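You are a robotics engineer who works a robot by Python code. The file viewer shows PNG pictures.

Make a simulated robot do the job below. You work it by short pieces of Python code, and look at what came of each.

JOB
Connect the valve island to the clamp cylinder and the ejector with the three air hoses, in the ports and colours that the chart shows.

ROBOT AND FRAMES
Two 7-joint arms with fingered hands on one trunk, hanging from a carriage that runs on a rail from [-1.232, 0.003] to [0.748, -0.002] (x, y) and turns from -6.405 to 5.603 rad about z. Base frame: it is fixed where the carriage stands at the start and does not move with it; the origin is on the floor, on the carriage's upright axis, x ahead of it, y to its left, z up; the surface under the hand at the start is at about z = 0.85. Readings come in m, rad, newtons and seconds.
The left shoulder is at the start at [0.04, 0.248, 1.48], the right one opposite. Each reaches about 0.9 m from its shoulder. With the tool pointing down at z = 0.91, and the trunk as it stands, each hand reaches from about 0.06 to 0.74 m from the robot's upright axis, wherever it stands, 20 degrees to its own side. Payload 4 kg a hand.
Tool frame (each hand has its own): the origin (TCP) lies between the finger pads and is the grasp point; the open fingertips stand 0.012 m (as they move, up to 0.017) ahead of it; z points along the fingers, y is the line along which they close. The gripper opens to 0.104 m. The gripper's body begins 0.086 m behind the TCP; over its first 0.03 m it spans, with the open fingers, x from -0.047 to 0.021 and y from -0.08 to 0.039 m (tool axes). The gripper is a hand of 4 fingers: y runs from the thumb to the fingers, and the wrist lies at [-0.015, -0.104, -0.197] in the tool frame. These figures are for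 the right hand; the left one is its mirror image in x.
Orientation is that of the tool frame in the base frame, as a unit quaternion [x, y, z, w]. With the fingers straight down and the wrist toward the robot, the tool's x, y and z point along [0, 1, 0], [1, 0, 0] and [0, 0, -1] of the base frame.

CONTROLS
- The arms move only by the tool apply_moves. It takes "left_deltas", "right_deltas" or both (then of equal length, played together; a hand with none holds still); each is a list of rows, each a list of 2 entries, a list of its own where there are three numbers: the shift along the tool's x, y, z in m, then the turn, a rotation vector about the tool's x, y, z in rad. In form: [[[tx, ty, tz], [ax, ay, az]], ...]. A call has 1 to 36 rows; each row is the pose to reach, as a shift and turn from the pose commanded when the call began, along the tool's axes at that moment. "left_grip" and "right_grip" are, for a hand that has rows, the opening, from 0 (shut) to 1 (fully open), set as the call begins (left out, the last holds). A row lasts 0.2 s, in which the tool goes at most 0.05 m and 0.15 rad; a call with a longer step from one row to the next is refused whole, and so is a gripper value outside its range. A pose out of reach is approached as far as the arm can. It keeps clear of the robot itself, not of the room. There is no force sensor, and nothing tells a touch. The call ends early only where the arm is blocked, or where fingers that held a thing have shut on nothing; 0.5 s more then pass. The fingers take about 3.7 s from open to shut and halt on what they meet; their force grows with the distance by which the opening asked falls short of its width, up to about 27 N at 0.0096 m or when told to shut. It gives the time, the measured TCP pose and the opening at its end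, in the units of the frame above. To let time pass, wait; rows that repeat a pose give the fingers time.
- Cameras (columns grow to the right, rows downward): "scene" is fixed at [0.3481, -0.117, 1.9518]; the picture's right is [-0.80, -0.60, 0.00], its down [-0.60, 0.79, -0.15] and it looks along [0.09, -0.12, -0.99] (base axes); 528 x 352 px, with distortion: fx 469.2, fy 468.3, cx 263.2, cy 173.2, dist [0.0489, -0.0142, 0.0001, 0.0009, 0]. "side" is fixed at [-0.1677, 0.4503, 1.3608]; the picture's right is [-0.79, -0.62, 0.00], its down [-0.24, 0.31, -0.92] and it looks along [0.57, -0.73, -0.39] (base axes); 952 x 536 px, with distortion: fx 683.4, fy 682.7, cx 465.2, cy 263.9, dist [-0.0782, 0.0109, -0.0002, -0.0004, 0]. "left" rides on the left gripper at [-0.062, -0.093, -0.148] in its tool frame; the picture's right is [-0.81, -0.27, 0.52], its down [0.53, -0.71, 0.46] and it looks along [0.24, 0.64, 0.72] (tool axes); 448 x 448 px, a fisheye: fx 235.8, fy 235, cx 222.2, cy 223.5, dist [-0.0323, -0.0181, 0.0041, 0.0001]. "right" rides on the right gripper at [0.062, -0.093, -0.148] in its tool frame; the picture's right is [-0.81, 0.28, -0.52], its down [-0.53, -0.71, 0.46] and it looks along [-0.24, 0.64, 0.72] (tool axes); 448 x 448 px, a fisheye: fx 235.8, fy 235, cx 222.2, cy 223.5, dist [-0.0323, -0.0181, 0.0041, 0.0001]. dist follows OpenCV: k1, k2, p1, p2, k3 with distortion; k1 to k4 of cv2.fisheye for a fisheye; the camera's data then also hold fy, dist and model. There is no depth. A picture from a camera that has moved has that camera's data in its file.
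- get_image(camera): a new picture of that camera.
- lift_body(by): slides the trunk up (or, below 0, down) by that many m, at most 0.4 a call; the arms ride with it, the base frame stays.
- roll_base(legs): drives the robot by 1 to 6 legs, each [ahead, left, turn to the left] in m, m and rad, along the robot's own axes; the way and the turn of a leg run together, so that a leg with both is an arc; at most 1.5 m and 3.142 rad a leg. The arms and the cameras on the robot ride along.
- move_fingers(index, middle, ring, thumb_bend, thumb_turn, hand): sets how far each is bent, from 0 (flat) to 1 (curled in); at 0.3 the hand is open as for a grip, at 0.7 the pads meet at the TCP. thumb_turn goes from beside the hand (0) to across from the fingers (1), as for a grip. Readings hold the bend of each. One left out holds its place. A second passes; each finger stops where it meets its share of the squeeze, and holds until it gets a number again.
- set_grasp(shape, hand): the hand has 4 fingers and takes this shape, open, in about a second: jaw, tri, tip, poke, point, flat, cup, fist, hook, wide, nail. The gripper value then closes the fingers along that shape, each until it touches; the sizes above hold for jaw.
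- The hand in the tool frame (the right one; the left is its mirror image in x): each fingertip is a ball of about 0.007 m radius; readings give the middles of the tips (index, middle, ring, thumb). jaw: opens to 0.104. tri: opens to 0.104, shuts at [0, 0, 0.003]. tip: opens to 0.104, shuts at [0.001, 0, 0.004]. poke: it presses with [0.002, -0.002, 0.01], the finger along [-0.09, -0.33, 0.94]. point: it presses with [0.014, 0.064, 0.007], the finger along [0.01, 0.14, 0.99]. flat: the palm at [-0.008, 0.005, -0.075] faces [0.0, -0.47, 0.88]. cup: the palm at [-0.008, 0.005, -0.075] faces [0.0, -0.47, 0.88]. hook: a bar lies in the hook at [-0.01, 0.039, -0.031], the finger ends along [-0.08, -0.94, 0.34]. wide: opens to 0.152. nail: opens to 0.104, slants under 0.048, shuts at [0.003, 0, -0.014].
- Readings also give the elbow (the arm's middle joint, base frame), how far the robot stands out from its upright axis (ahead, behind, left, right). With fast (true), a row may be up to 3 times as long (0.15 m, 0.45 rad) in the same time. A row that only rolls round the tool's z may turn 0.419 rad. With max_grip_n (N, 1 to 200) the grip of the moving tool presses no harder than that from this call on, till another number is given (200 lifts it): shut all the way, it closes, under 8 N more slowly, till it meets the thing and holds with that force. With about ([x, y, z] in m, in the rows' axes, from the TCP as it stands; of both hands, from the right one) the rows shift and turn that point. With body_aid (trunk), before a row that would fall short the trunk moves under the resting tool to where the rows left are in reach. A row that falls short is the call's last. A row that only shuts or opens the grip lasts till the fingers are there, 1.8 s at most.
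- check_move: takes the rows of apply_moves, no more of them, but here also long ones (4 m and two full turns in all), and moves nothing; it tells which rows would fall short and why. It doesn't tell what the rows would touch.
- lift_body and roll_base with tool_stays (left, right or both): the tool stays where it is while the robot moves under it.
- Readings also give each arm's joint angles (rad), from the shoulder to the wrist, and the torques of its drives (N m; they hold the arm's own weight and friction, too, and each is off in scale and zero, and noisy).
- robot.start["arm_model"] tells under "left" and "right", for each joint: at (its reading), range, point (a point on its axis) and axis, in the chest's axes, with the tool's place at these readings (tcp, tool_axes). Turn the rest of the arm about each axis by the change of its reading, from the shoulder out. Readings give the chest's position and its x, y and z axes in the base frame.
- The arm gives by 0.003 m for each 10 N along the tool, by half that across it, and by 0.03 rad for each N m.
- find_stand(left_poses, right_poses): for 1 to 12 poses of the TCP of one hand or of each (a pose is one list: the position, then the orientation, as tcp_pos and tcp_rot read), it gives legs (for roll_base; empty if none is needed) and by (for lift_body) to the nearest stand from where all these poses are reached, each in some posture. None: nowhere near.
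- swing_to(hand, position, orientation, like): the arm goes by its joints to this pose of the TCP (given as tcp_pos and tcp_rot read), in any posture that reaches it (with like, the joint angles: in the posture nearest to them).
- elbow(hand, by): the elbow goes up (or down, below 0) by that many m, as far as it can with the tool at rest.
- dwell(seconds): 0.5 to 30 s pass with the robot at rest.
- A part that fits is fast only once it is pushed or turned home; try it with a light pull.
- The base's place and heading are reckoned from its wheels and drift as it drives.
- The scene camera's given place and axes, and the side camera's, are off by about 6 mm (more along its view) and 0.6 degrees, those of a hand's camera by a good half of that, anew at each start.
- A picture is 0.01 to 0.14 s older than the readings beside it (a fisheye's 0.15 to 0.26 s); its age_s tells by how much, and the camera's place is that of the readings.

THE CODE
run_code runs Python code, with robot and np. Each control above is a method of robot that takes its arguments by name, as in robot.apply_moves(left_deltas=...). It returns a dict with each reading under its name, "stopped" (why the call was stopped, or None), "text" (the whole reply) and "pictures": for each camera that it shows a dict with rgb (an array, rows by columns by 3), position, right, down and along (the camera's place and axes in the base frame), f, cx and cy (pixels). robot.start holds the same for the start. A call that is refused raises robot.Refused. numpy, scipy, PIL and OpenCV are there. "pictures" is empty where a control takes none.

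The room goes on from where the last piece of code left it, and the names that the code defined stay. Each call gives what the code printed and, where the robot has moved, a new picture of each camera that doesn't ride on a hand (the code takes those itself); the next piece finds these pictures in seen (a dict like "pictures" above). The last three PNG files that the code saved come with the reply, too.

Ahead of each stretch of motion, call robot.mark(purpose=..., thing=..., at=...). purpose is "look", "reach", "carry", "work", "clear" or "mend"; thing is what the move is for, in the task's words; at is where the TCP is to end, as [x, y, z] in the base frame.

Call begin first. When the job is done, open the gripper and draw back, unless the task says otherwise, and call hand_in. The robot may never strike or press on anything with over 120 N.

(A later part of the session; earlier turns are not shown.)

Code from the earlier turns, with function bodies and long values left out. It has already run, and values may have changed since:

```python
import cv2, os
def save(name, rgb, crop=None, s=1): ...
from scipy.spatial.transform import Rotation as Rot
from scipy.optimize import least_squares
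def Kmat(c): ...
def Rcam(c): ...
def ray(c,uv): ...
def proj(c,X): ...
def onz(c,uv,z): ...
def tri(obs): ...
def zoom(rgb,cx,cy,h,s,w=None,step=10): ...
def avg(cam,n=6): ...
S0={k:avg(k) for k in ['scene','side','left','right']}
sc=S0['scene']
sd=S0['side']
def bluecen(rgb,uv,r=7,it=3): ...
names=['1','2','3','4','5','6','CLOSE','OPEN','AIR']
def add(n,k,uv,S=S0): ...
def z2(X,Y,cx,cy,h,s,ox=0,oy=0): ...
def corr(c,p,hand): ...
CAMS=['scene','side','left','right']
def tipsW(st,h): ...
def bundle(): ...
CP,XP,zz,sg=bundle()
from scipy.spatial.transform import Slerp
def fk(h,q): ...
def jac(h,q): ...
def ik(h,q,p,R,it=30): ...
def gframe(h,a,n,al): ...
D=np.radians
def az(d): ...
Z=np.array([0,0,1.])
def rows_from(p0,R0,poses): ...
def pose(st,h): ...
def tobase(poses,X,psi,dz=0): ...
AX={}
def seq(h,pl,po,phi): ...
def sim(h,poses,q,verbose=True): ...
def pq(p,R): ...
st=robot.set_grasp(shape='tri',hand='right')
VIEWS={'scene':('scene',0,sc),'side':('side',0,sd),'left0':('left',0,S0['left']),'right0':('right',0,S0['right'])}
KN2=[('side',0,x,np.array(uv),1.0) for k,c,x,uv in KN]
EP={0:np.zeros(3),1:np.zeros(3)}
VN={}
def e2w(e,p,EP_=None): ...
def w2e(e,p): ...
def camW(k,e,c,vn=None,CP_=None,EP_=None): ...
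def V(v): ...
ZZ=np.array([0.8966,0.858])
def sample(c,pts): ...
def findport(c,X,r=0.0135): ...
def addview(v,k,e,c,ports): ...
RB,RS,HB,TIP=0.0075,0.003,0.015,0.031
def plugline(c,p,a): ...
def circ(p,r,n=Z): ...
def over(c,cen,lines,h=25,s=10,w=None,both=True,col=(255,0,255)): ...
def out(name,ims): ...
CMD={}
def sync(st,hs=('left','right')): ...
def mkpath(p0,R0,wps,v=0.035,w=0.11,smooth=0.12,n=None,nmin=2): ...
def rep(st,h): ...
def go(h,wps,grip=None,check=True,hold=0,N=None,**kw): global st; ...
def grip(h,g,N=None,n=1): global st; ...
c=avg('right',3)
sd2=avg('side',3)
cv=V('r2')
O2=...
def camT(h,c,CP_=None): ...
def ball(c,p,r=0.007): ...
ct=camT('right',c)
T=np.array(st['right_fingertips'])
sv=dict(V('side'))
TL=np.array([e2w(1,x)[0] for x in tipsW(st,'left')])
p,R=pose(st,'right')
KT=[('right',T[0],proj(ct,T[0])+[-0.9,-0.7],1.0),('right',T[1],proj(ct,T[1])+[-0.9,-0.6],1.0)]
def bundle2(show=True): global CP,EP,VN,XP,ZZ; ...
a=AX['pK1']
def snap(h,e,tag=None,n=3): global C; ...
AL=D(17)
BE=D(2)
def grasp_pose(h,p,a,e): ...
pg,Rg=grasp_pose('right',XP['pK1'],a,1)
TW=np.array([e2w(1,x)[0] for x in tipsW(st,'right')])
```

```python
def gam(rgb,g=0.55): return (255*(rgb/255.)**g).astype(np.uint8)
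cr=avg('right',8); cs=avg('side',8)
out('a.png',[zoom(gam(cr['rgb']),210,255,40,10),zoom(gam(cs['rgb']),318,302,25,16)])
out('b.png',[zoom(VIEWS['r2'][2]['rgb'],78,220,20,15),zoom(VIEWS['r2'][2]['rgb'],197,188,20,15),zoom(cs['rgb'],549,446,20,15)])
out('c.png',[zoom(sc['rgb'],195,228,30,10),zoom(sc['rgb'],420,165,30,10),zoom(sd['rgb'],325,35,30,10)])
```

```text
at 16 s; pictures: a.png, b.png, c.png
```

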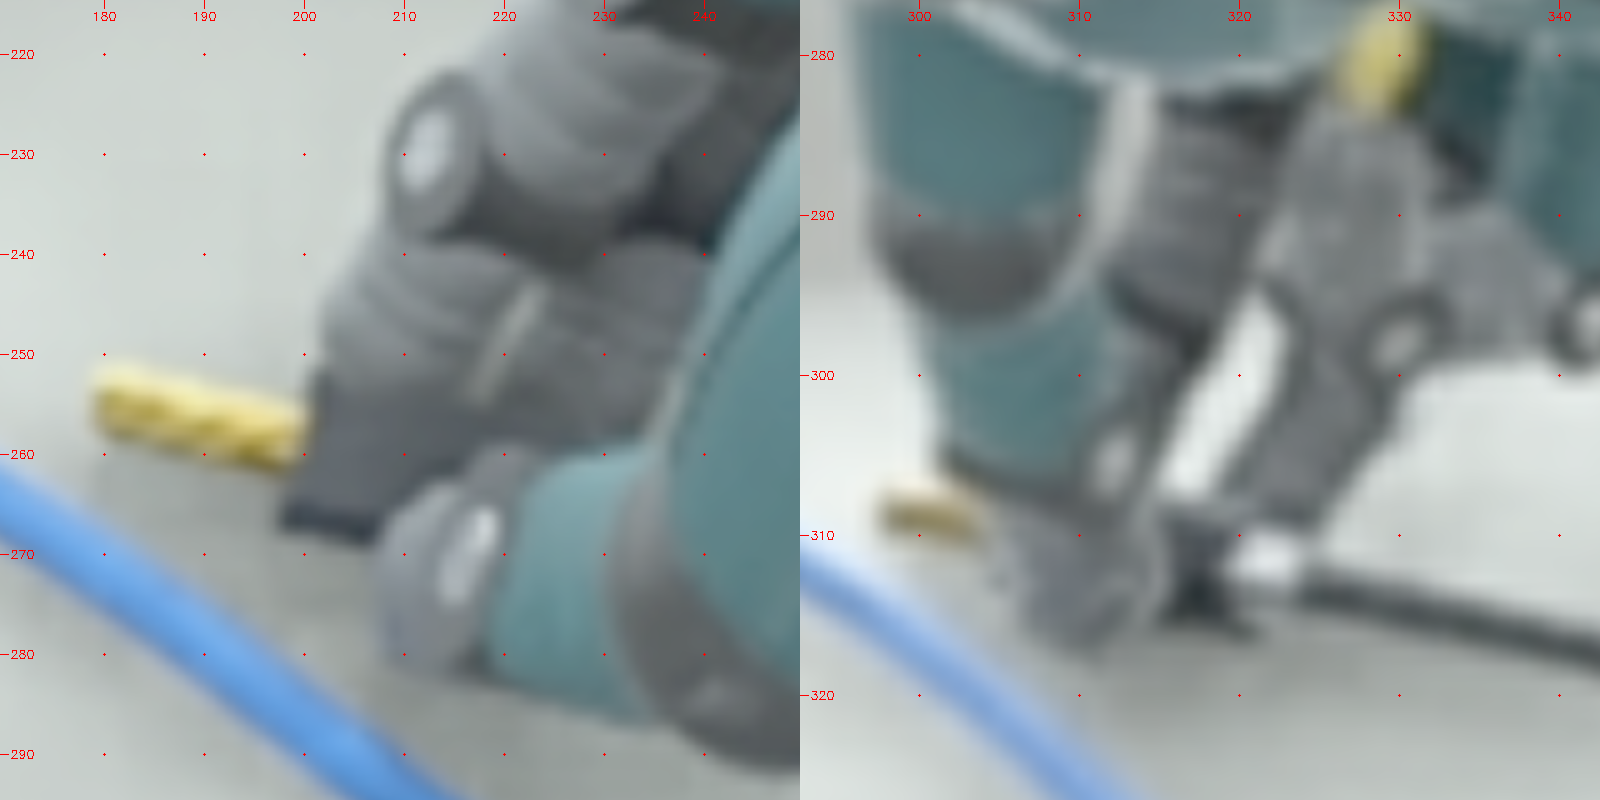

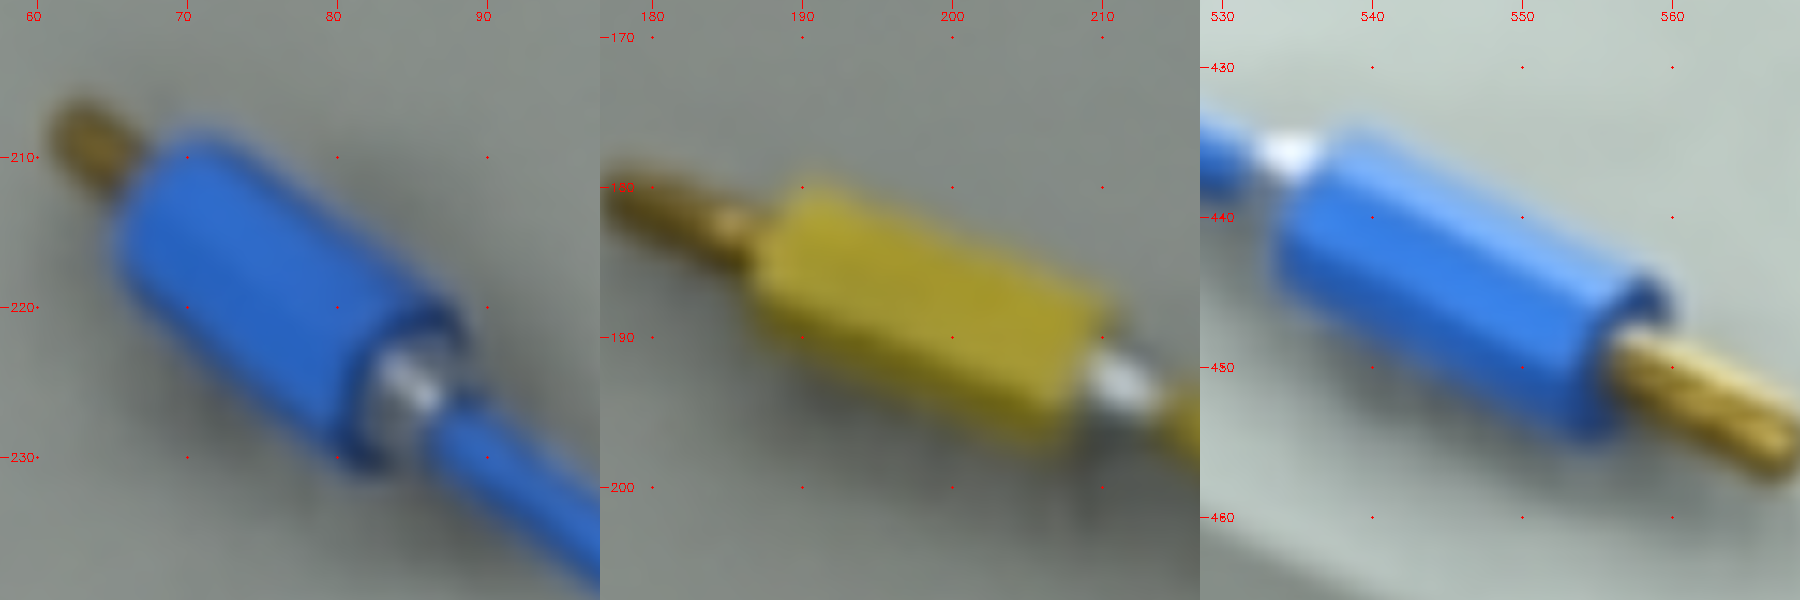

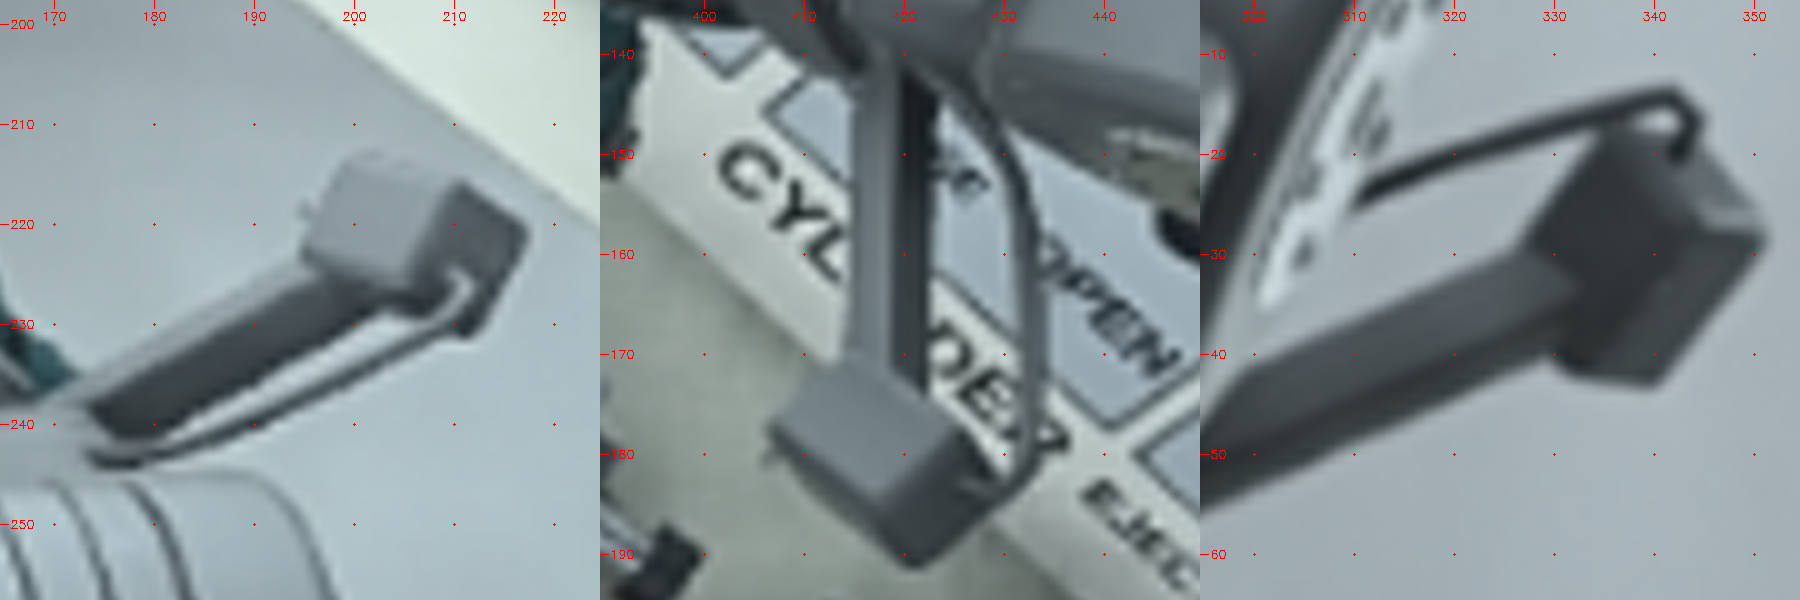

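```python
robot.mark(purpose="mend",thing="black air hose, valve island end",at=[0.642,-0.191,0.863])
grip('right',0.19)
AL=D(25); BE=0
Rg=gframe('right',a,-Z,AL)
go('right',[(pg+0.022*Z-0.006*a,Rg)],v=0.015)
st=robot.set_grasp(shape='tip',hand='right'); rep(st,'right')
grip('right',0.2)
snap('right',1)
TW=np.array([e2w(1,x)[0] for x in tipsW(st,'right')]); print((TW-XP['pK1'])@np.array([a,np.cross(Z,a),Z]).T)
out('a.png',[over(C[k],XP['pK1'],[ball(C[k],t) for t in TW[[0,3]]]+plugline(C[k],XP['pK1'],a),hh,s,w=hh*3//2) for k,hh,s in[('right',40,6),('side',30,8)]])
```

```text
right t 17.3 stop None tcp [ 0.6442 -0.1918  0.8631] err mm [ 0.3 -1.2  0.6] rot [-0.004  0.001  0.001] open 0.023 bend [0.63, 0.62, 0.96, 0.63, 1.0]
   tips [[0.0072, 0.0164, 0.0027], [-0.0092, 0.0185, 0.0032], [-0.0254, -0.0078, -0.0556], [0.0007, -0.0145, 0.0019]] 
   q [-0.834, 0.14, -0.323, 1.887, -0.079, -0.325, 0.33] tau [-5.45, -0.55, -0.87, 6.19, 0.09, 0.69, -0.1] chest [0.7272, -0.003, 1.4809]
    ["right joints allow a turn about the tool's z of: [0.175, -5.411]"]
right t 18.7 stop None tcp [ 0.6386 -0.1936  0.8851] err mm [ 0.7 -2.  -0.2] rot [-0.     0.005 -0.003] open 0.0214 bend [0.63, 0.62, 0.95, 0.62, 1.0]
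   tips [[0.0084, 0.0166, 0.0051], [-0.0087, 0.0169, 0.0028], [-0.0249, -0.0084, -0.056], [-0.0002, -0.0179, 0.0034]] 
   q [-0.812, 0.318, -0.36, 1.958, 0.133, -0.351, 0.401] tau [-4.3, 1.59, 0.16, 7.16, 0.28, 0.82, -0.08] chest [0.7272, -0.003, 1.4809]
    ["right joints allow a turn about the tool's z of: [0.349, -5.236]"]
right t 19.6 stop None tcp [ 0.6381 -0.1937  0.8852] err mm [ 0.2 -2.1 -0.1] rot [-0.     0.005 -0.003] open 0.0951 bend [0.32, 0.91, 0.95, 0.34, 0.98]
   tips [[0.0007, 0.055, 0.0047], [-0.0092, -0.0014, -0.045], [-0.0249, -0.0084, -0.056], [-0.0006, -0.0591, 0.0022]] 
   q [-0.812, 0.318, -0.36, 1.958, 0.133, -0.351, 0.401] tau [-4.73, 0.55, 0.12, 7.09, 0.17, 0.74, -0.11] chest [0.7272, -0.003, 1.4809]
right t 21.4 stop None tcp [ 0.6382 -0.1937  0.8851] err mm [ 0.3 -2.1 -0.2] rot [-0.     0.005 -0.003] open 0.0194 bend [0.61, 0.93, 0.95, 0.62, 1.0]
   tips [[0.0007, 0.0173, 0.004], [-0.0083, -0.0042, -0.047], [-0.0241, -0.0068, -0.0548], [0.0001, -0.0189, 0.003]] 
   q [-0.812, 0.318, -0.36, 1.958, 0.133, -0.351, 0.401] tau [-4.57, 1.0, -0.07, 7.19, 0.18, 0.78, -0.12] chest [0.7272, -0.003, 1.4809]
    ["right joints allow a turn about the tool's z of: [0.349, -5.236]"]
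[[-0.0058 -0.0192  0.0243]
 [-0.0353  0.0024  0.0669]
 [-0.0529  0.0051  0.0674]
 [-0.0067  0.017   0.025 ]]
at 21 s; pictures: scene, side, a.png
```

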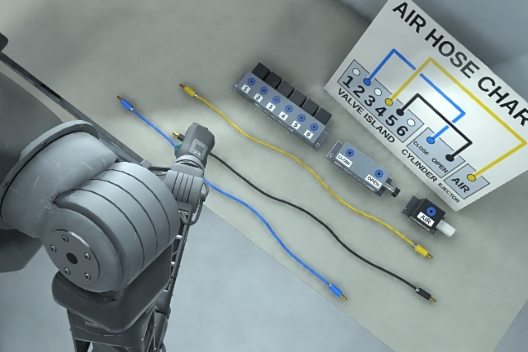

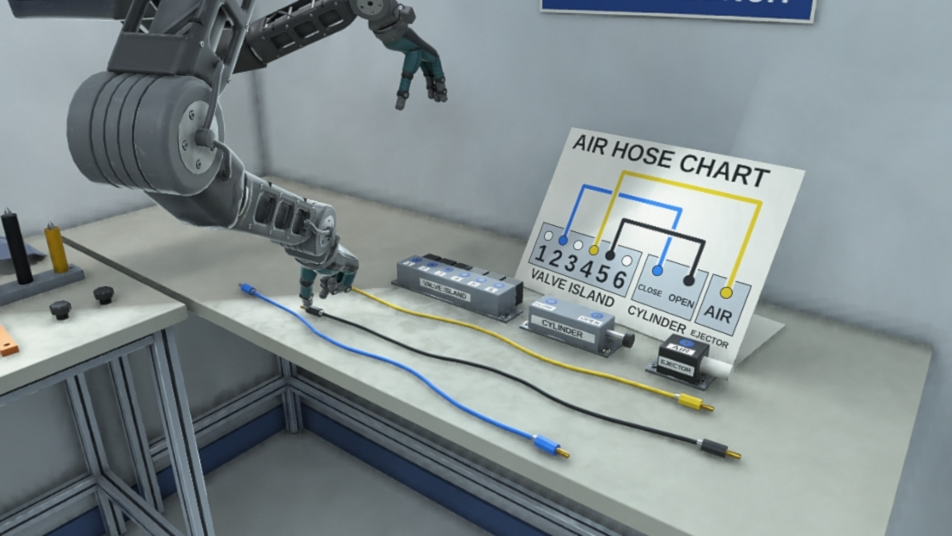

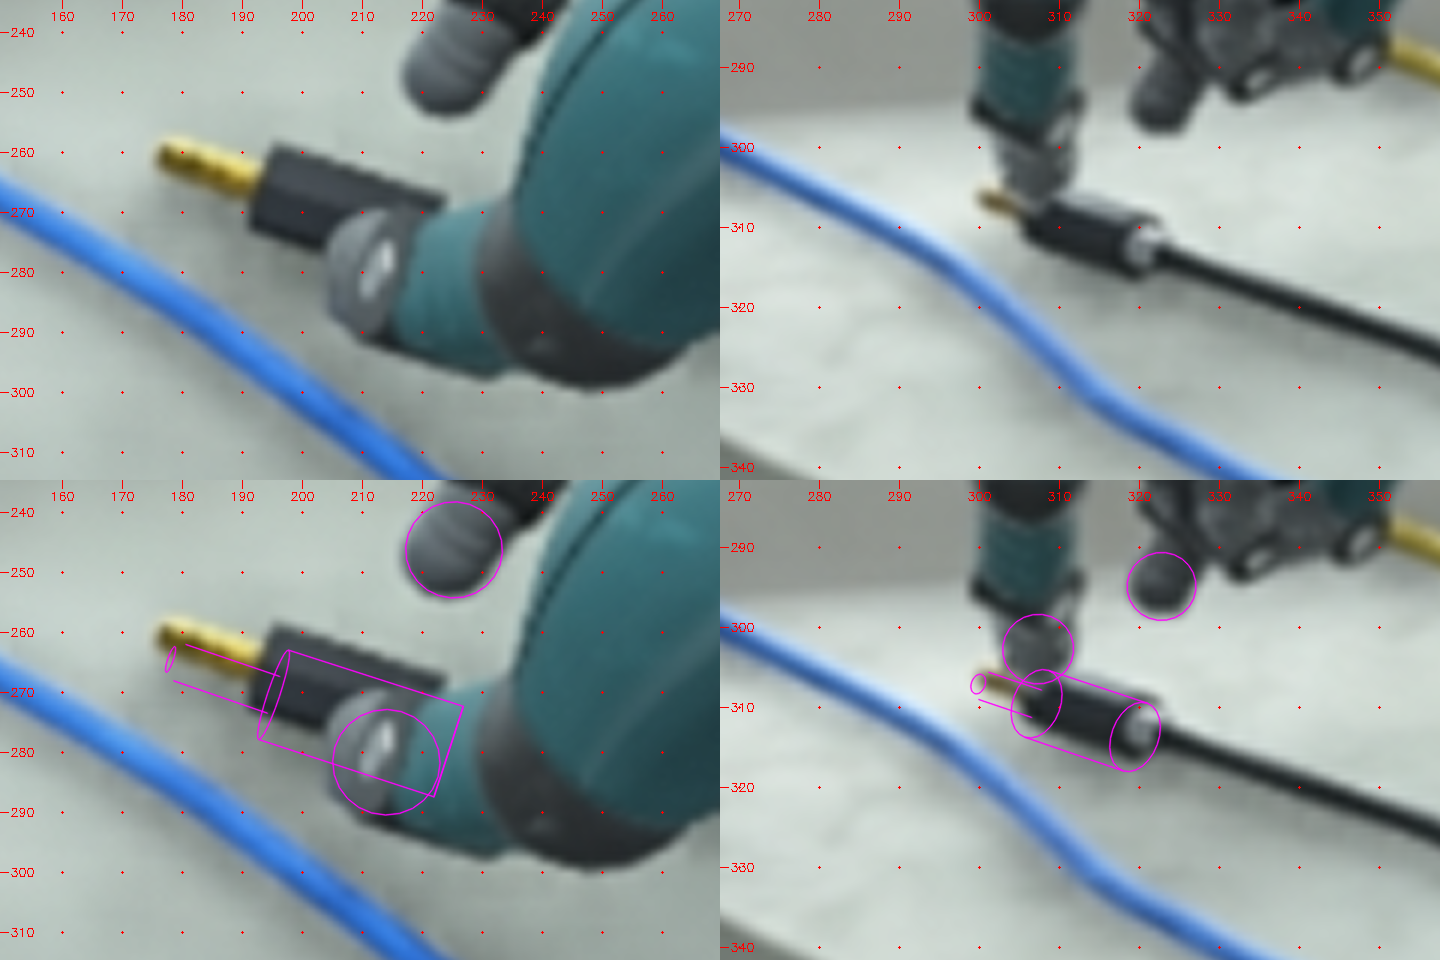

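```python
RB=0.007
pk=onz(C['right'],proj(C['right'],XP['pK1'])+[-2.4,-4.3],ZZ[1]); pk2=onz(C['side'],proj(C['side'],XP['pK1'])+[1.0,-0.8],ZZ[1]); print(pk-XP['pK1'],pk2-XP['pK1'])
PIN=np.array([0.0004,-0.0005,0.0035])
def pinchW(h,e):
    return e2w(e,tipsW(st,h)[[0,3]].mean(0))[0]
d=(0.7*pk+0.3*pk2)-0.002*a+0.0012*Z-pinchW('right',1); print(d)
p0,R0=CMD['right']
go('right',[(p0+d-0.005*a+0.002*Z,R0),(p0+d,R0)],v=0.008)
grip('right',0,N=16)
snap('right',1)
TW=np.array([e2w(1,x)[0] for x in tipsW(st,'right')]); print((TW-pk)@np.array([a,np.cross(Z,a),Z]).T)
out('a.png',[over(C[k],pk,[ball(C[k],t) for t in TW[[0,3]]]+plugline(C[k],pk,a),hh,s,w=hh*3//2) for k,hh,s in[('right',40,6),('side',24,10)]])
```

```text
[ 0.0037 -0.0032  0.0001] [ 0.0009 -0.0029  0.0001]
[ 0.007  -0.0016 -0.0234]
right t 22.7 stop None tcp [ 0.6448 -0.1951  0.8625] err mm [-0.2 -1.8  0.6] rot [-0.001  0.003 -0.001] open 0.0192 bend [0.61, 0.93, 0.95, 0.62, 1.0]
   tips [[0.0007, 0.0173, 0.004], [-0.0083, -0.0042, -0.047], [-0.0241, -0.0068, -0.0548], [0.0001, -0.0189, 0.003]] 
   q [-0.764, 0.295, -0.379, 1.864, 0.133, -0.307, 0.394] tau [-4.31, 1.07, -0.24, 6.65, 0.1, 0.54, -0.12] chest [0.7271, -0.003, 1.4809]
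    ["right joints allow a turn about the tool's z of: [0.349, -5.236]"]
right t 24.0 stop None tcp [ 0.6445 -0.1939  0.8626] err mm [-0.5 -0.6  0.7] rot [ 0.001  0.007 -0.002] open 0.0091 bend [0.66, 0.97, 0.99, 0.66, 1.0]
   tips [[0.0013, 0.0116, 0.0033], [-0.0092, -0.0023, -0.0523], [-0.0253, -0.0058, -0.0607], [-0.0007, -0.0134, 0.0038]] 
   q [-0.764, 0.291, -0.379, 1.864, 0.131, -0.307, 0.394] tau [-4.24, 0.61, -0.28, 6.66, 0.14, 0.67, -0.15] chest [0.7272, -0.003, 1.4809]
    ["right joints allow a turn about the tool's z of: [0.349, -5.236]"]
[[-0.0027 -0.0108  0.0026]
 [-0.0354  0.0032  0.0488]
 [-0.0535  0.0067  0.0498]
 [-0.0043  0.0143  0.0014]]
at 24 s; pictures: scene, side, a.png
```

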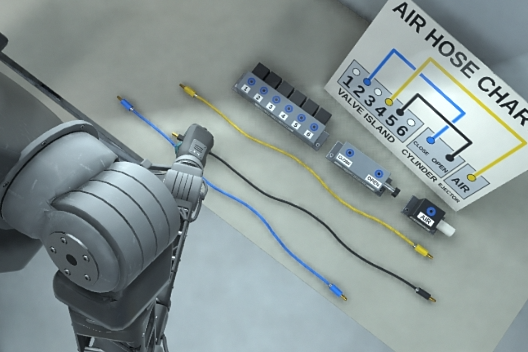

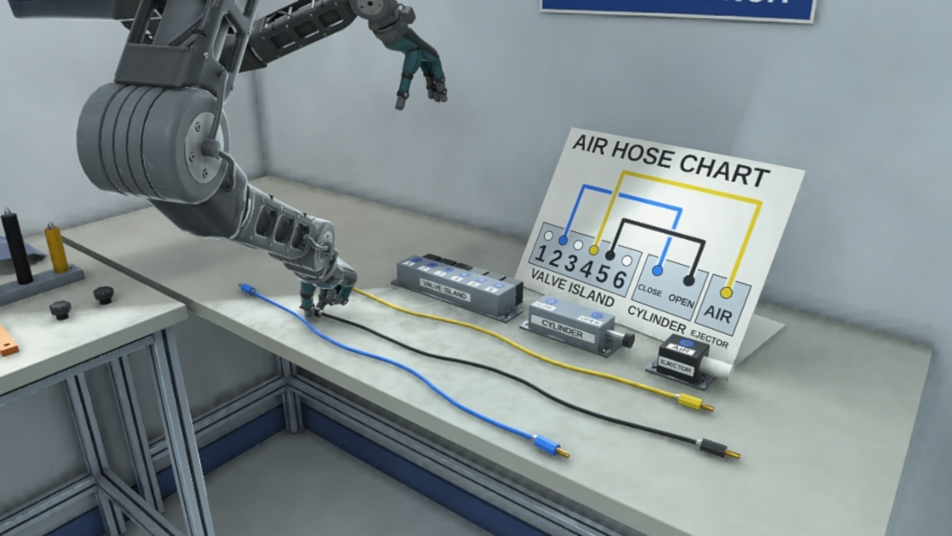

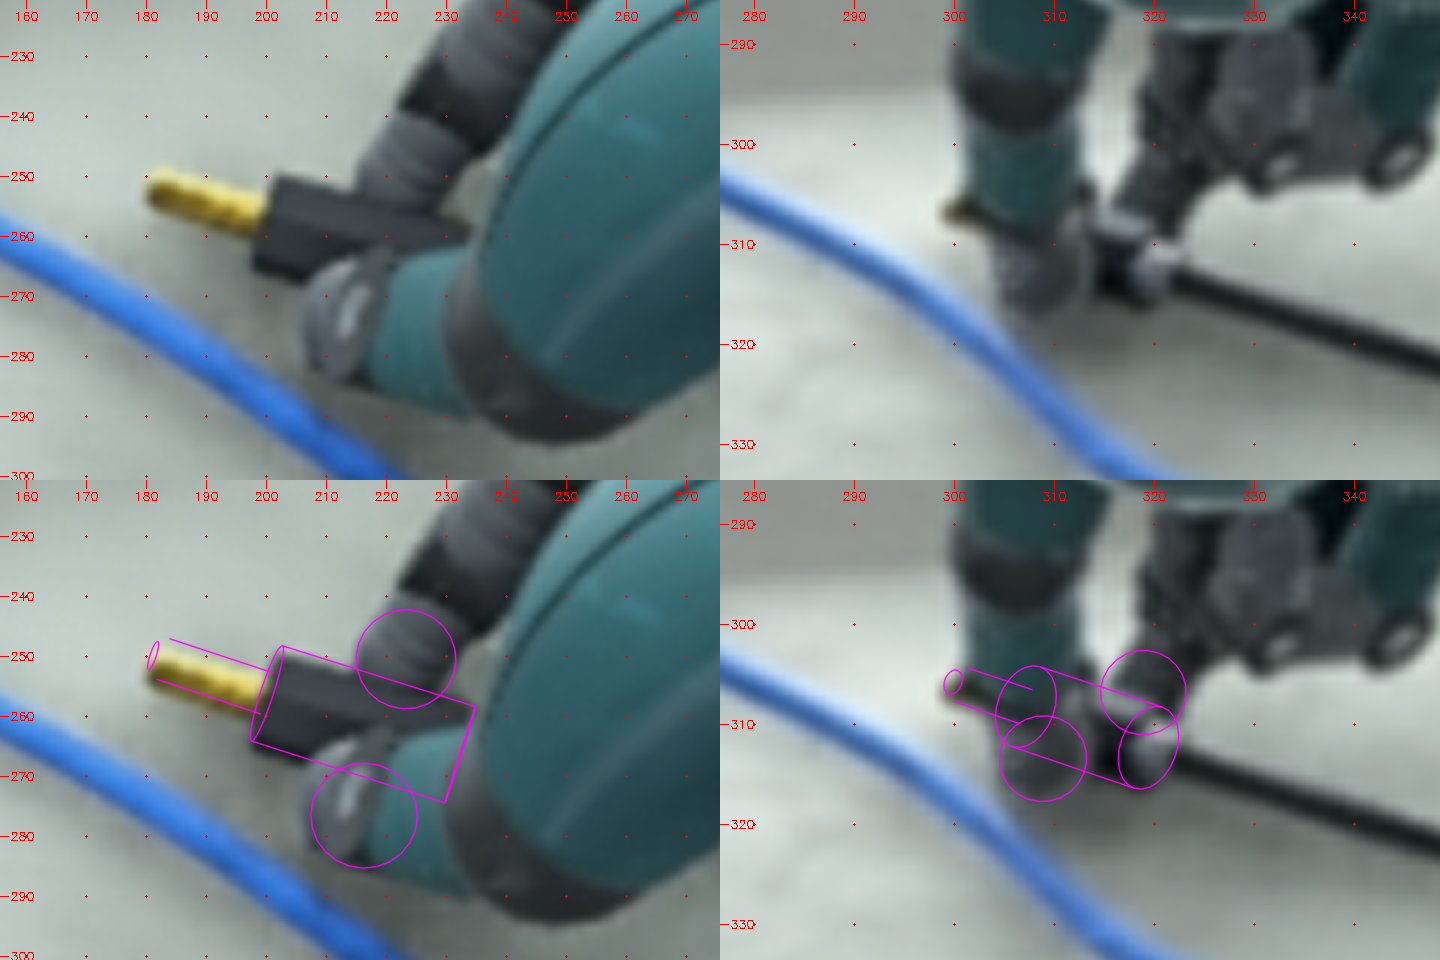

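```python
C_grasp=C
robot.mark(purpose="carry",thing="black air hose to valve island port 5",at=[0.454,-0.391,0.915])
PHI=55
Ri=gframe('right',-Z,-az(PHI),AL); p0,R0=CMD['right']
def mix(A,B,t): return Slerp([0,1],Rot.from_matrix([A,B]))(t).as_matrix()
go('right',[(p0+[-0.003,0,0.035],R0),(np.array([0.56,-0.28,0.97]),mix(R0,Ri,0.55))])
snap('right',1)
aT=np.array([np.cos(AL),0,np.sin(AL)]); nT=np.array([-np.sin(AL),0,np.cos(AL)]); cT=PIN+0.003*aT+0.002*nT
out('a.png',[cv2.resize(C['right']['rgb'],(960,960),interpolation=cv2.INTER_CUBIC),over(C['T'],cT,plugline(C['T'],cT,aT),40,6,w=60)])
```

```text
right t 27.0 stop None tcp [ 0.5594 -0.2813  0.97  ] err mm [-0.6 -1.3  0. ] rot [-0.005  0.002  0.001] open 0.0098 bend [0.66, 1.0, 1.0, 0.65, 1.0]
   tips [[0.0013, 0.0116, 0.0033], [-0.0077, -0.0017, -0.0593], [-0.0248, -0.0035, -0.0658], [0.0012, -0.0127, 0.0029]] 
   q [-0.85, 0.229, -0.305, 2.192, -0.557, -0.456, 0.033] tau [-4.25, 0.19, 0.23, 8.0, -0.15, 0.85, -0.09] chest [0.7273, -0.0029, 1.4809]
    ["right joints allow a turn about the tool's z of: [0.175, -4.712]"]
at 27 s; pictures: scene, side, a.png
```

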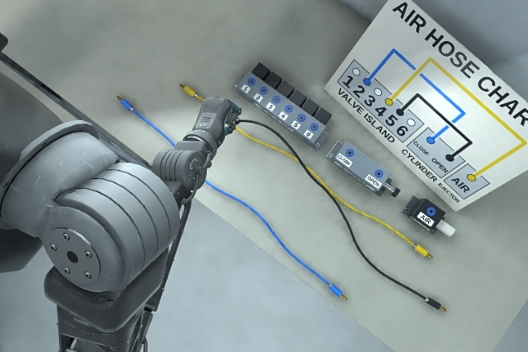

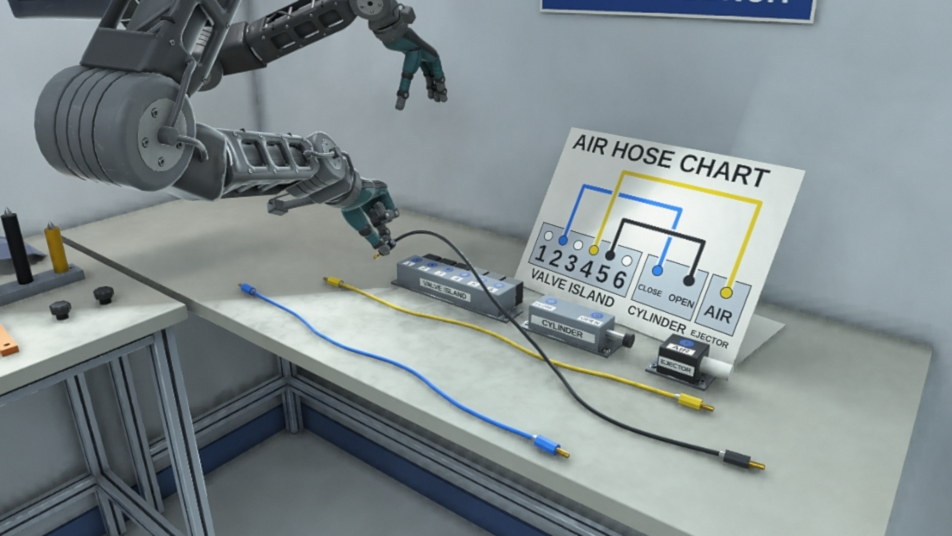

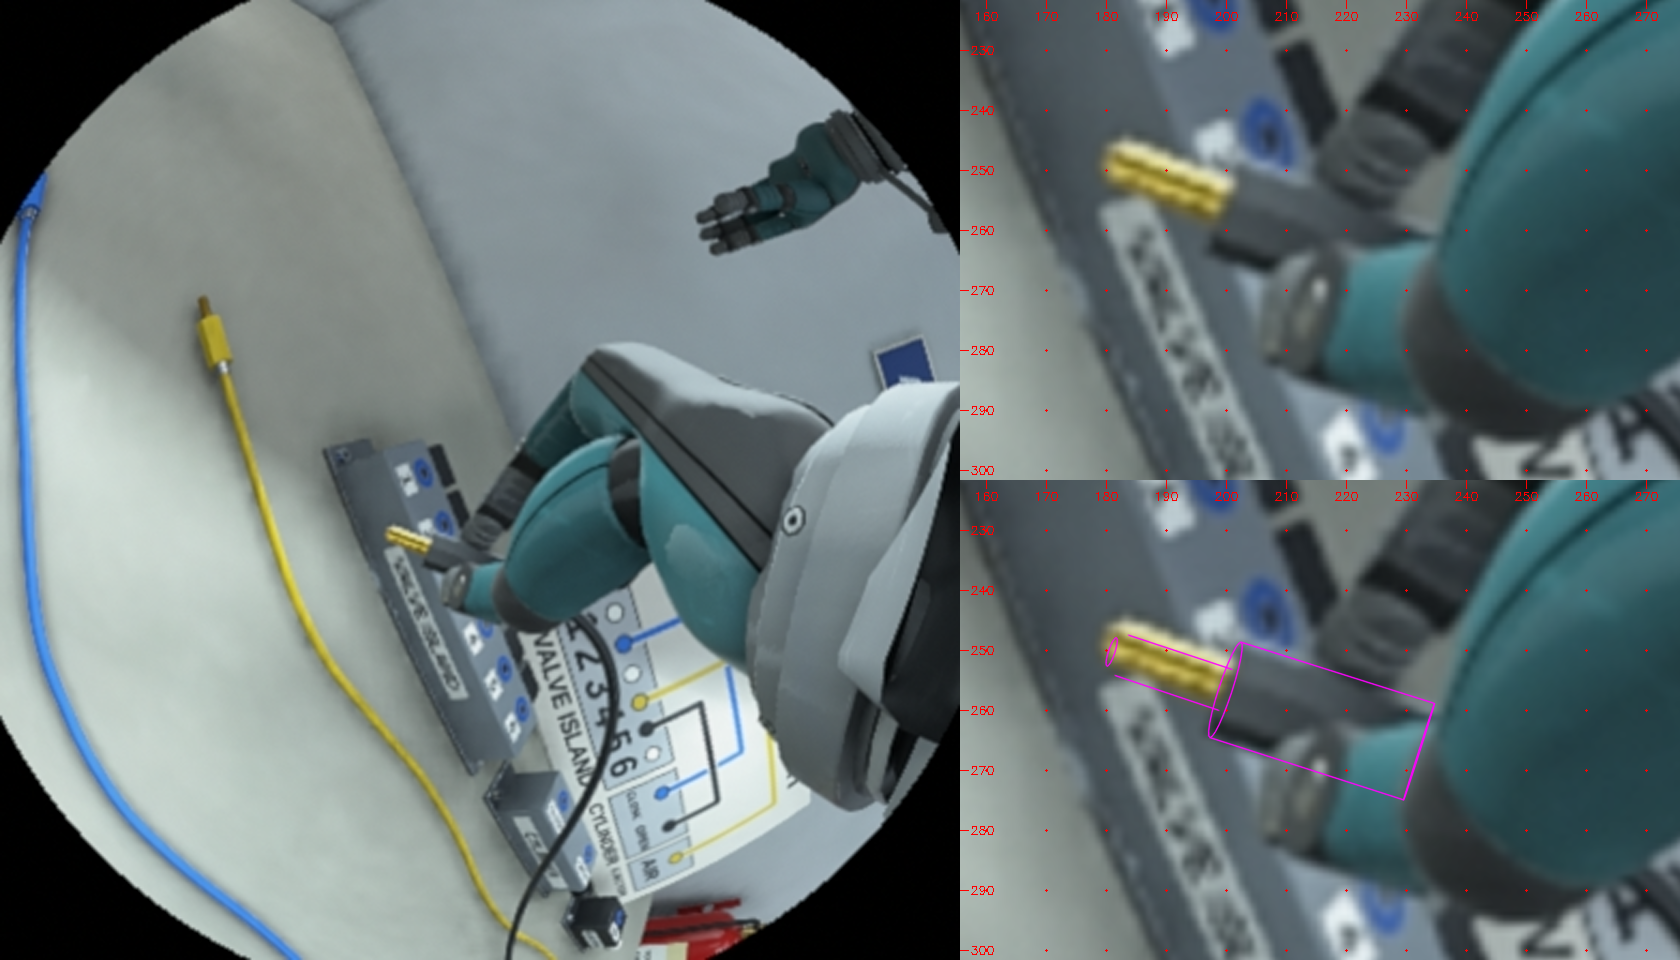

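```python
addview('r3','right',1,avg('right',3),['1','5','6','CLOSE','OPEN','AIR']); C_mid=C; st_mid=st
tT=cT+TIP*aT
pt=w2e(1,XP['5'])
go('right',[(pt+0.05*Z+[0.012,0.015,0]-Ri@tT,Ri),(pt+0.018*Z-Ri@tT+[0,0.001,0],Ri)])
snap('right',1)
def toolW(h,e):
    p,R=pose(st,h); p,Rz=e2w(e,p); return p,Rz@R
p,R=toolW('right',1); pc=p+R@cT; pa=R@aT
def show(h,pc,pa,port,name='a.png',ks=None):
    L=plugline
    ks=ks or [(h,36,7),('side',21,12),('scene',18,14)]
    out(name,[over(C[k],(pc+pa*0.022)*0.7+0.3*XP[port],plugline(C[k],pc,pa)+[circ(XP[n],r) for n in names for r in(0.009,0.003)],hh,s,w=hh*5//4) for k,hh,s in ks])
show('right',pc,pa,'5')
save('b.png',np.hstack([C['left']['rgb'],C['right']['rgb']]),None,2)
```

```text
r3 1 [197.1  220.33] [0.1 0.5 0. ]
r3 5 [234.98 311.68] [-0.   0.3  0. ]
r3 6 [243.04 330.48] [0.5 0.8 0. ]
r3 CLOSE [262.48 373.25] [-0.3  0.4  0. ]
r3 OPEN [274.05 398.05] [-0.2  0.7  0. ]
r3 AIR [288.45 427.73] [-0.   1.1  0. ]
right t 29.9 stop None tcp [ 0.4558 -0.3904  0.9492] err mm [-0.8 -1.4 -0.5] rot [ 0.    -0.003 -0.003] open 0.0106 bend [0.67, 1.0, 1.0, 0.65, 1.0]
   tips [[0.0009, 0.0103, 0.0043], [-0.0077, -0.0017, -0.0593], [-0.0248, -0.0035, -0.0658], [0.001, -0.013, 0.0033]] 
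   q [-0.639, 0.059, -0.016, 1.843, -1.093, 0.054, -0.18] tau [-1.2, 0.8, 1.14, 7.74, 0.17, 0.53, -0.17] chest [0.7272, -0.003, 1.4809]
    ["right joints allow a turn about the tool's z of: [0.0, -3.316]"]
at 30 s; pictures: scene, side, a.png, b.png
```

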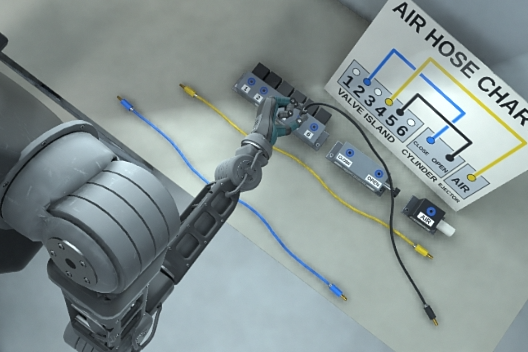

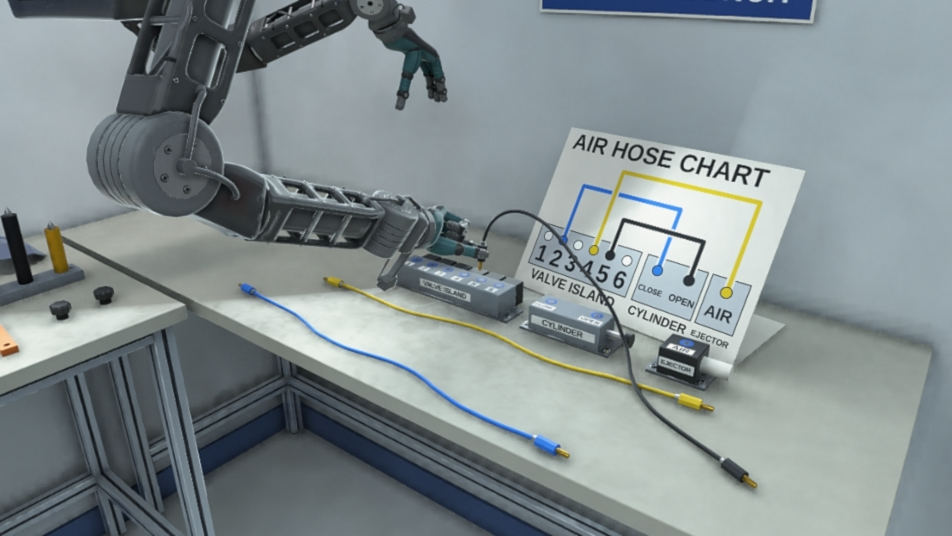

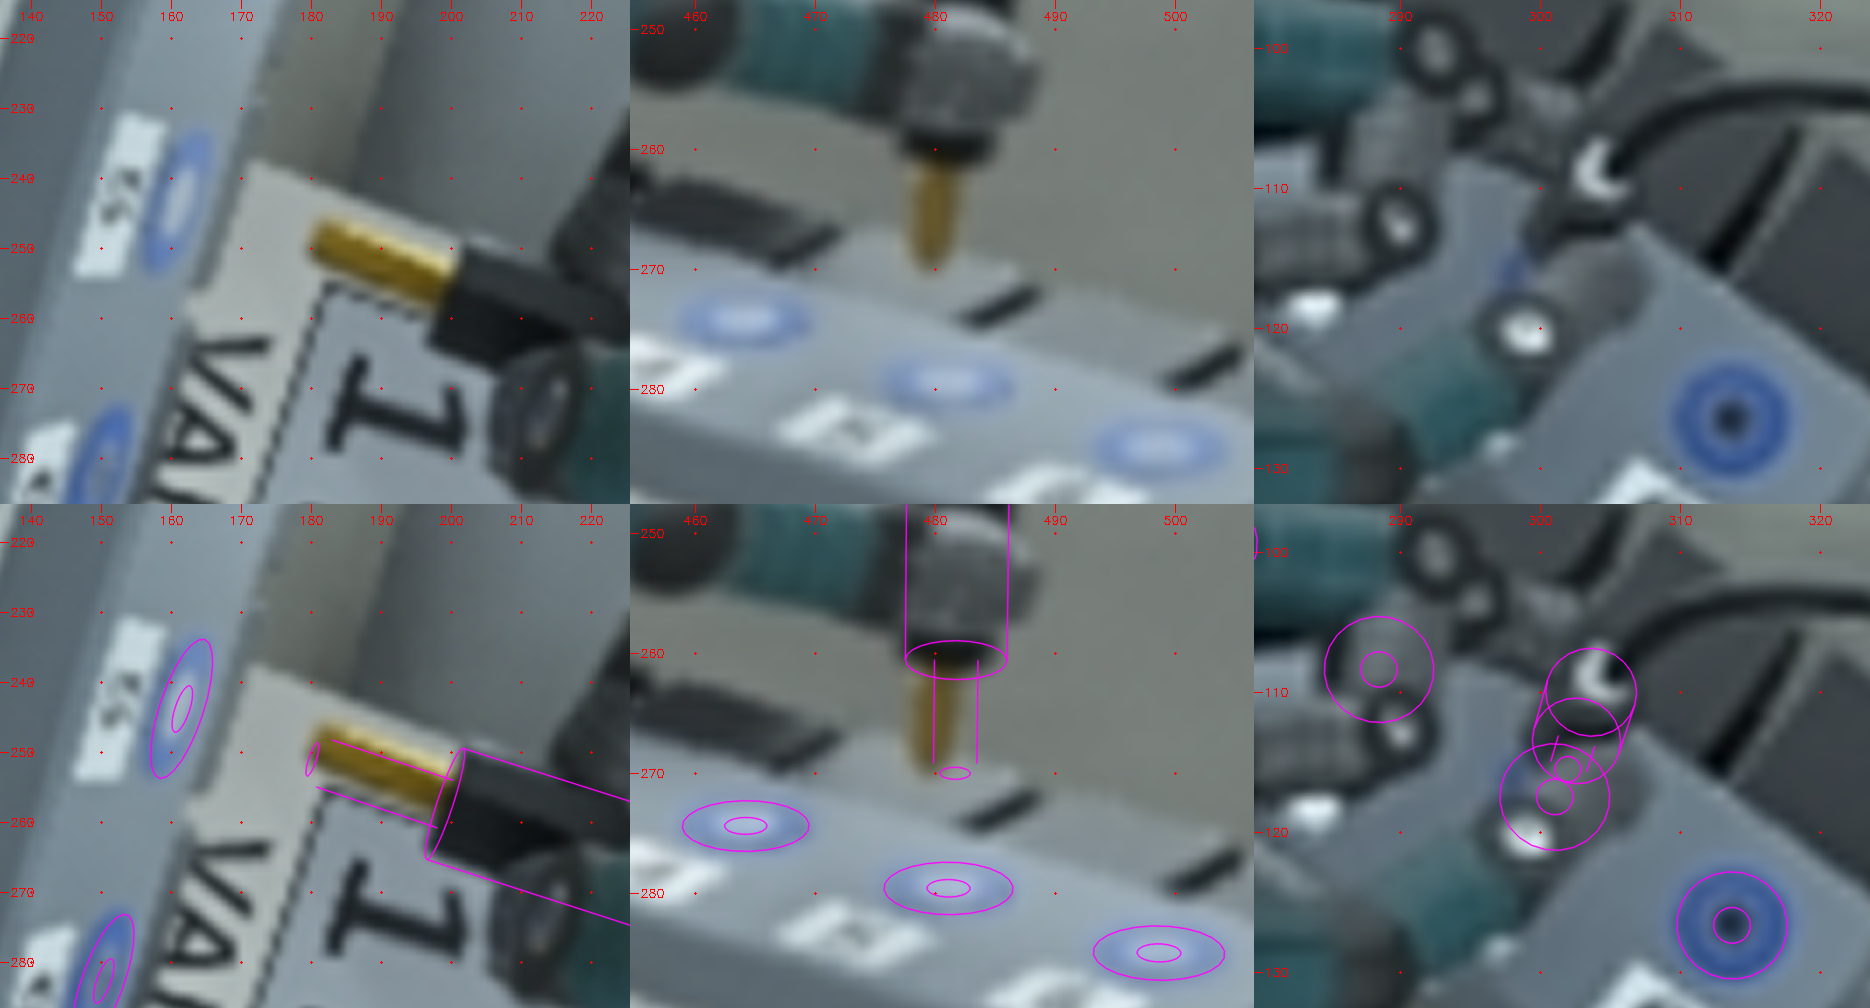

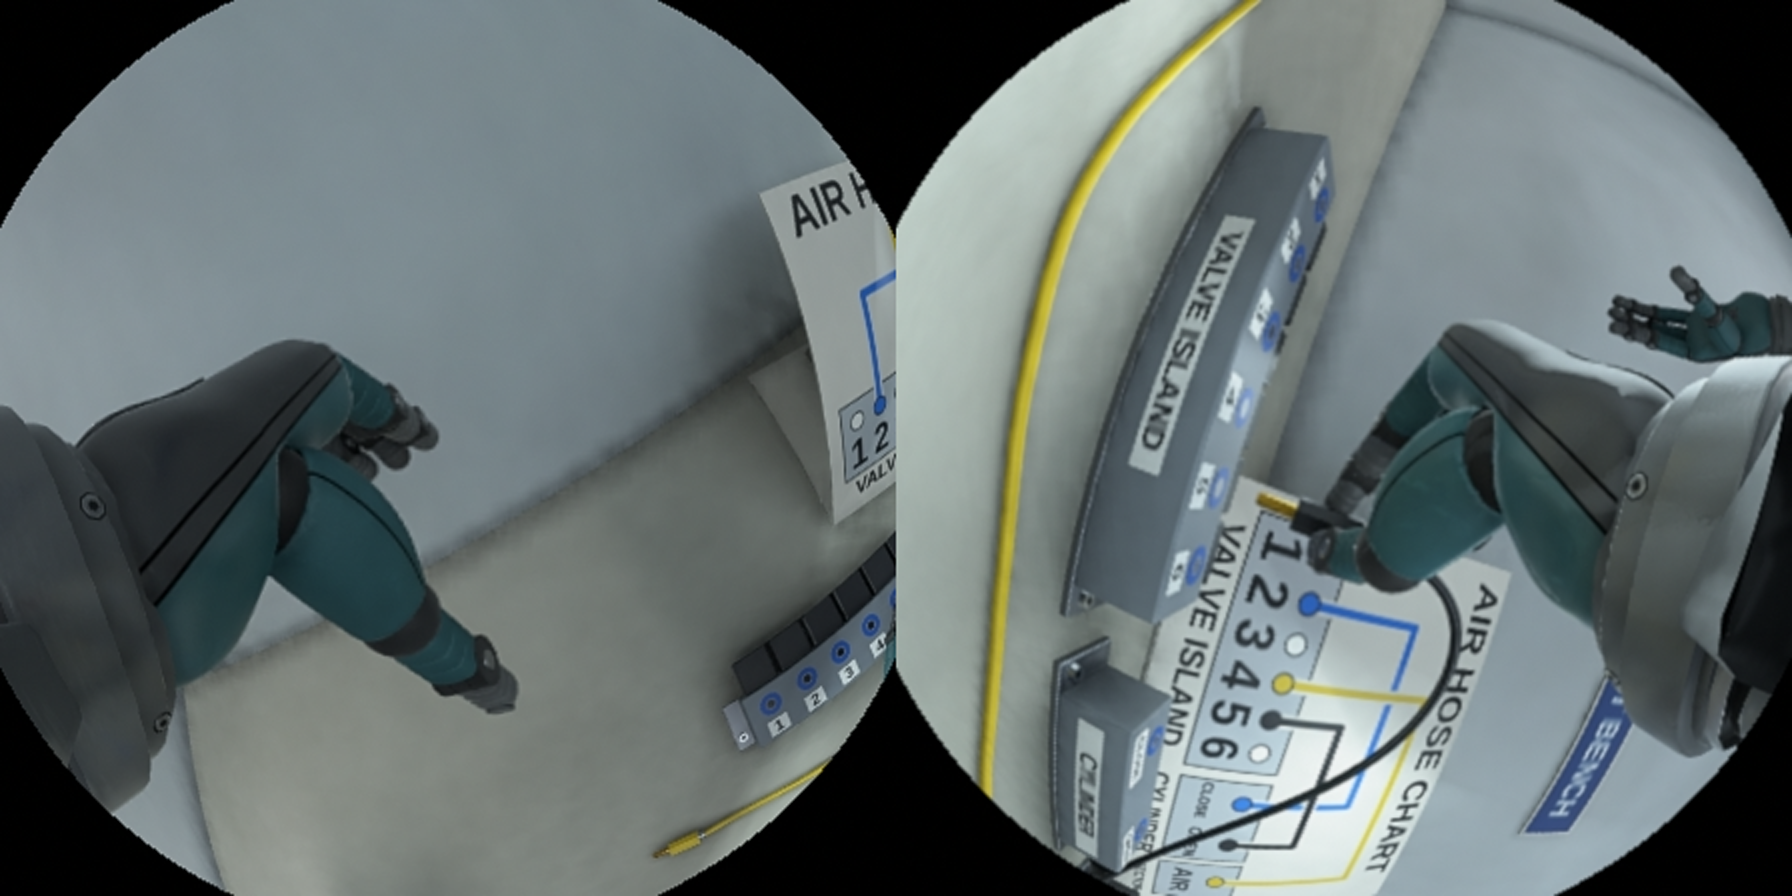

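```python
addview('r4','right',1,avg('right',3),['1','2','3','4','5','6'])
bundle2()
snap('right',1)
def localfix(c,ports):
    # small shift of the camera so that the visible ports match
    c=dict(c); uv=np.array([findport(c,XP[n])[0] for n in ports]); X=np.array([XP[n] for n in ports])
    s=least_squares(lambda p:np.r_[((proj(corr(c,p,0),X)-uv)/0.25).ravel(),p[:3]/0.001,p[3:]/0.0015],np.zeros(6),x_scale=0.001,loss='soft_l1')
    print('fix',np.round(s.x*1000,2),'res px',np.round(s.fun[:-6]*0.25,2)); return corr(c,s.x,0)
def lat(c,X):
    v=X-c['position']; s=np.cross(v,Z); return s/np.linalg.norm(s)
def rect(c,X,h0=-8,h1=82,w=22,s=10):
    us=np.arange(-w,w,1/s)+0.5/s; hs=np.arange(h1,h0,-1/s)-0.5/s; U,H=np.meshgrid(us,hs)
    pts=X+(U[...,None]*lat(c,X)+H[...,None]*Z)/1000; uv=proj(c,pts.reshape(-1,3)).reshape(*U.shape,2).astype(np.float32)
    im=cv2.remap(gam(c['rgb'],0.75),uv[...,0],uv[...,1],cv2.INTER_CUBIC)
    for h in range(0,h1,10):
        Y=int((h1-h)*s); cv2.putText(im,str(h),(2,Y+4),0,0.45,(255,0,0),1)
    for h in range(0,h1,2): cv2.circle(im,(w*s,int((h1-h)*s)),1 if h%10 else 2,(255,0,0),-1)
    for h in range(0,h1,10):
        for u in(-7,7): cv2.circle(im,((w+u)*s,int((h1-h)*s)),1,(255,0,0),-1)
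    return im
def stemprof(c,X,hs,u0=0):
    us=np.arange(-9,9.01,0.2); r=[]
    for h in hs:
        u=u0
        for it in range(2):
            f=sample(c,X+((us+u)[:,None]*lat(c,X)+h*Z)/1000); y=f[:,0]-f[:,2]; bg=max(np.median(y[:12]),np.median(y[-12:])); w=np.clip((y-bg)/(y.max()-bg)-0.25,0,0.35); u=u+(w*us).sum()/w.sum()
        r.append((h,u,y.max()-bg))
    return np.array(r)
def line3(X,obs):
    # obs: (cam,u_mm,h_mm,sigma); returns offset (x,y) at height 0 in mm and slopes
    A=[];b=[]
    for c,u,h,sg in obs:
        Q=X+(u*lat(c,X)+h*Z)/1000; s=lat(c,Q); A.append(np.array([s[0],s[1],s[0]*h,s[1]*h])/sg); b.append(s@(Q-X)*1000/sg)
    A=np.array(A); x=np.linalg.lstsq(A,np.array(b),rcond=None)[0]; return x[:2],x[2:]
cr=localfix(C['right'],['3','4','5','6']); X=XP['5']
print(stemprof(cr,X,range(16,38,2)).T); print(stemprof(C['side'],X,range(16,38,2)).T); print(lat(cr,X),lat(C['side'],X))
out('a.png',[rect(cr,X),rect(C['side'],X),rect(C['scene'],X)])
```

```text
r4 1 [212.09 102.13] [-2.   3.2  0. ]
r4 2 [199.82 131.22] [-1.5  3.9  0. ]
r4 3 [186.66 165.37] [-0.7  3.4  0. ]
r4 4 [173.09 203.49] [-0.2  3.8  0. ]
r4 5 [160.46 243.55] [0.1 3.2 0. ]
r4 6 [149.2  282.63] [0.5 3.2 0. ]
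chi2 63.8 dof 162 ZZ [0.8956 0.8572] [0.0005 0.0006] EP {0: array([0., 0., 0.]), 1: array([ 0.0004,  0.0013, -0.0004])}
{'scene': array([ 0.0002, -0.    ,  0.0078, -0.0053, -0.005 ,  0.0018]), 'side': array([ 0.0019, -0.001 ,  0.0021,  0.0044,  0.0003,  0.004 ]), 'left': array([ 0.0005, -0.0038,  0.0035, -0.0018,  0.0002, -0.0038]), 'right': array([-0.0007,  0.0038, -0.0056, -0.0055, -0.0015, -0.0021])}
fix [ 0.35  0.13  0.44 -0.06  0.21  0.13] res px [ 0.   -0.01  0.05  0.08 -0.02  0.01 -0.01 -0.08]
[[ 16.      18.      20.      22.      24.      26.      28.      30.      32.      34.      36.    ]
 [-12.9635  -1.945   -1.8706  -1.7725  -1.7014  -1.6194  -1.3816  -1.1881  -1.1183  -1.1143  -0.9074]
 [  0.      44.1677  90.854   95.8819  97.6132  97.4392  93.6858  92.5844  94.9571  81.8486  25.5403]]
[[16.     18.     20.     22.     24.     26.     28.     30.     32.     34.     36.    ]
 [-3.2569 -3.0342 -2.8572 -2.6843 -2.5911 -2.4682 -2.3339 -2.2237 -2.214  -2.2899 -2.8409]
 [11.3549 28.1246 42.731  51.8411 57.0872 60.1525 61.3327 54.5223 38.953  18.859   5.1037]]
[-0.9968  0.0801  0.    ] [-0.8039 -0.5948  0.    ]
at 30 s; pictures: a.png
```

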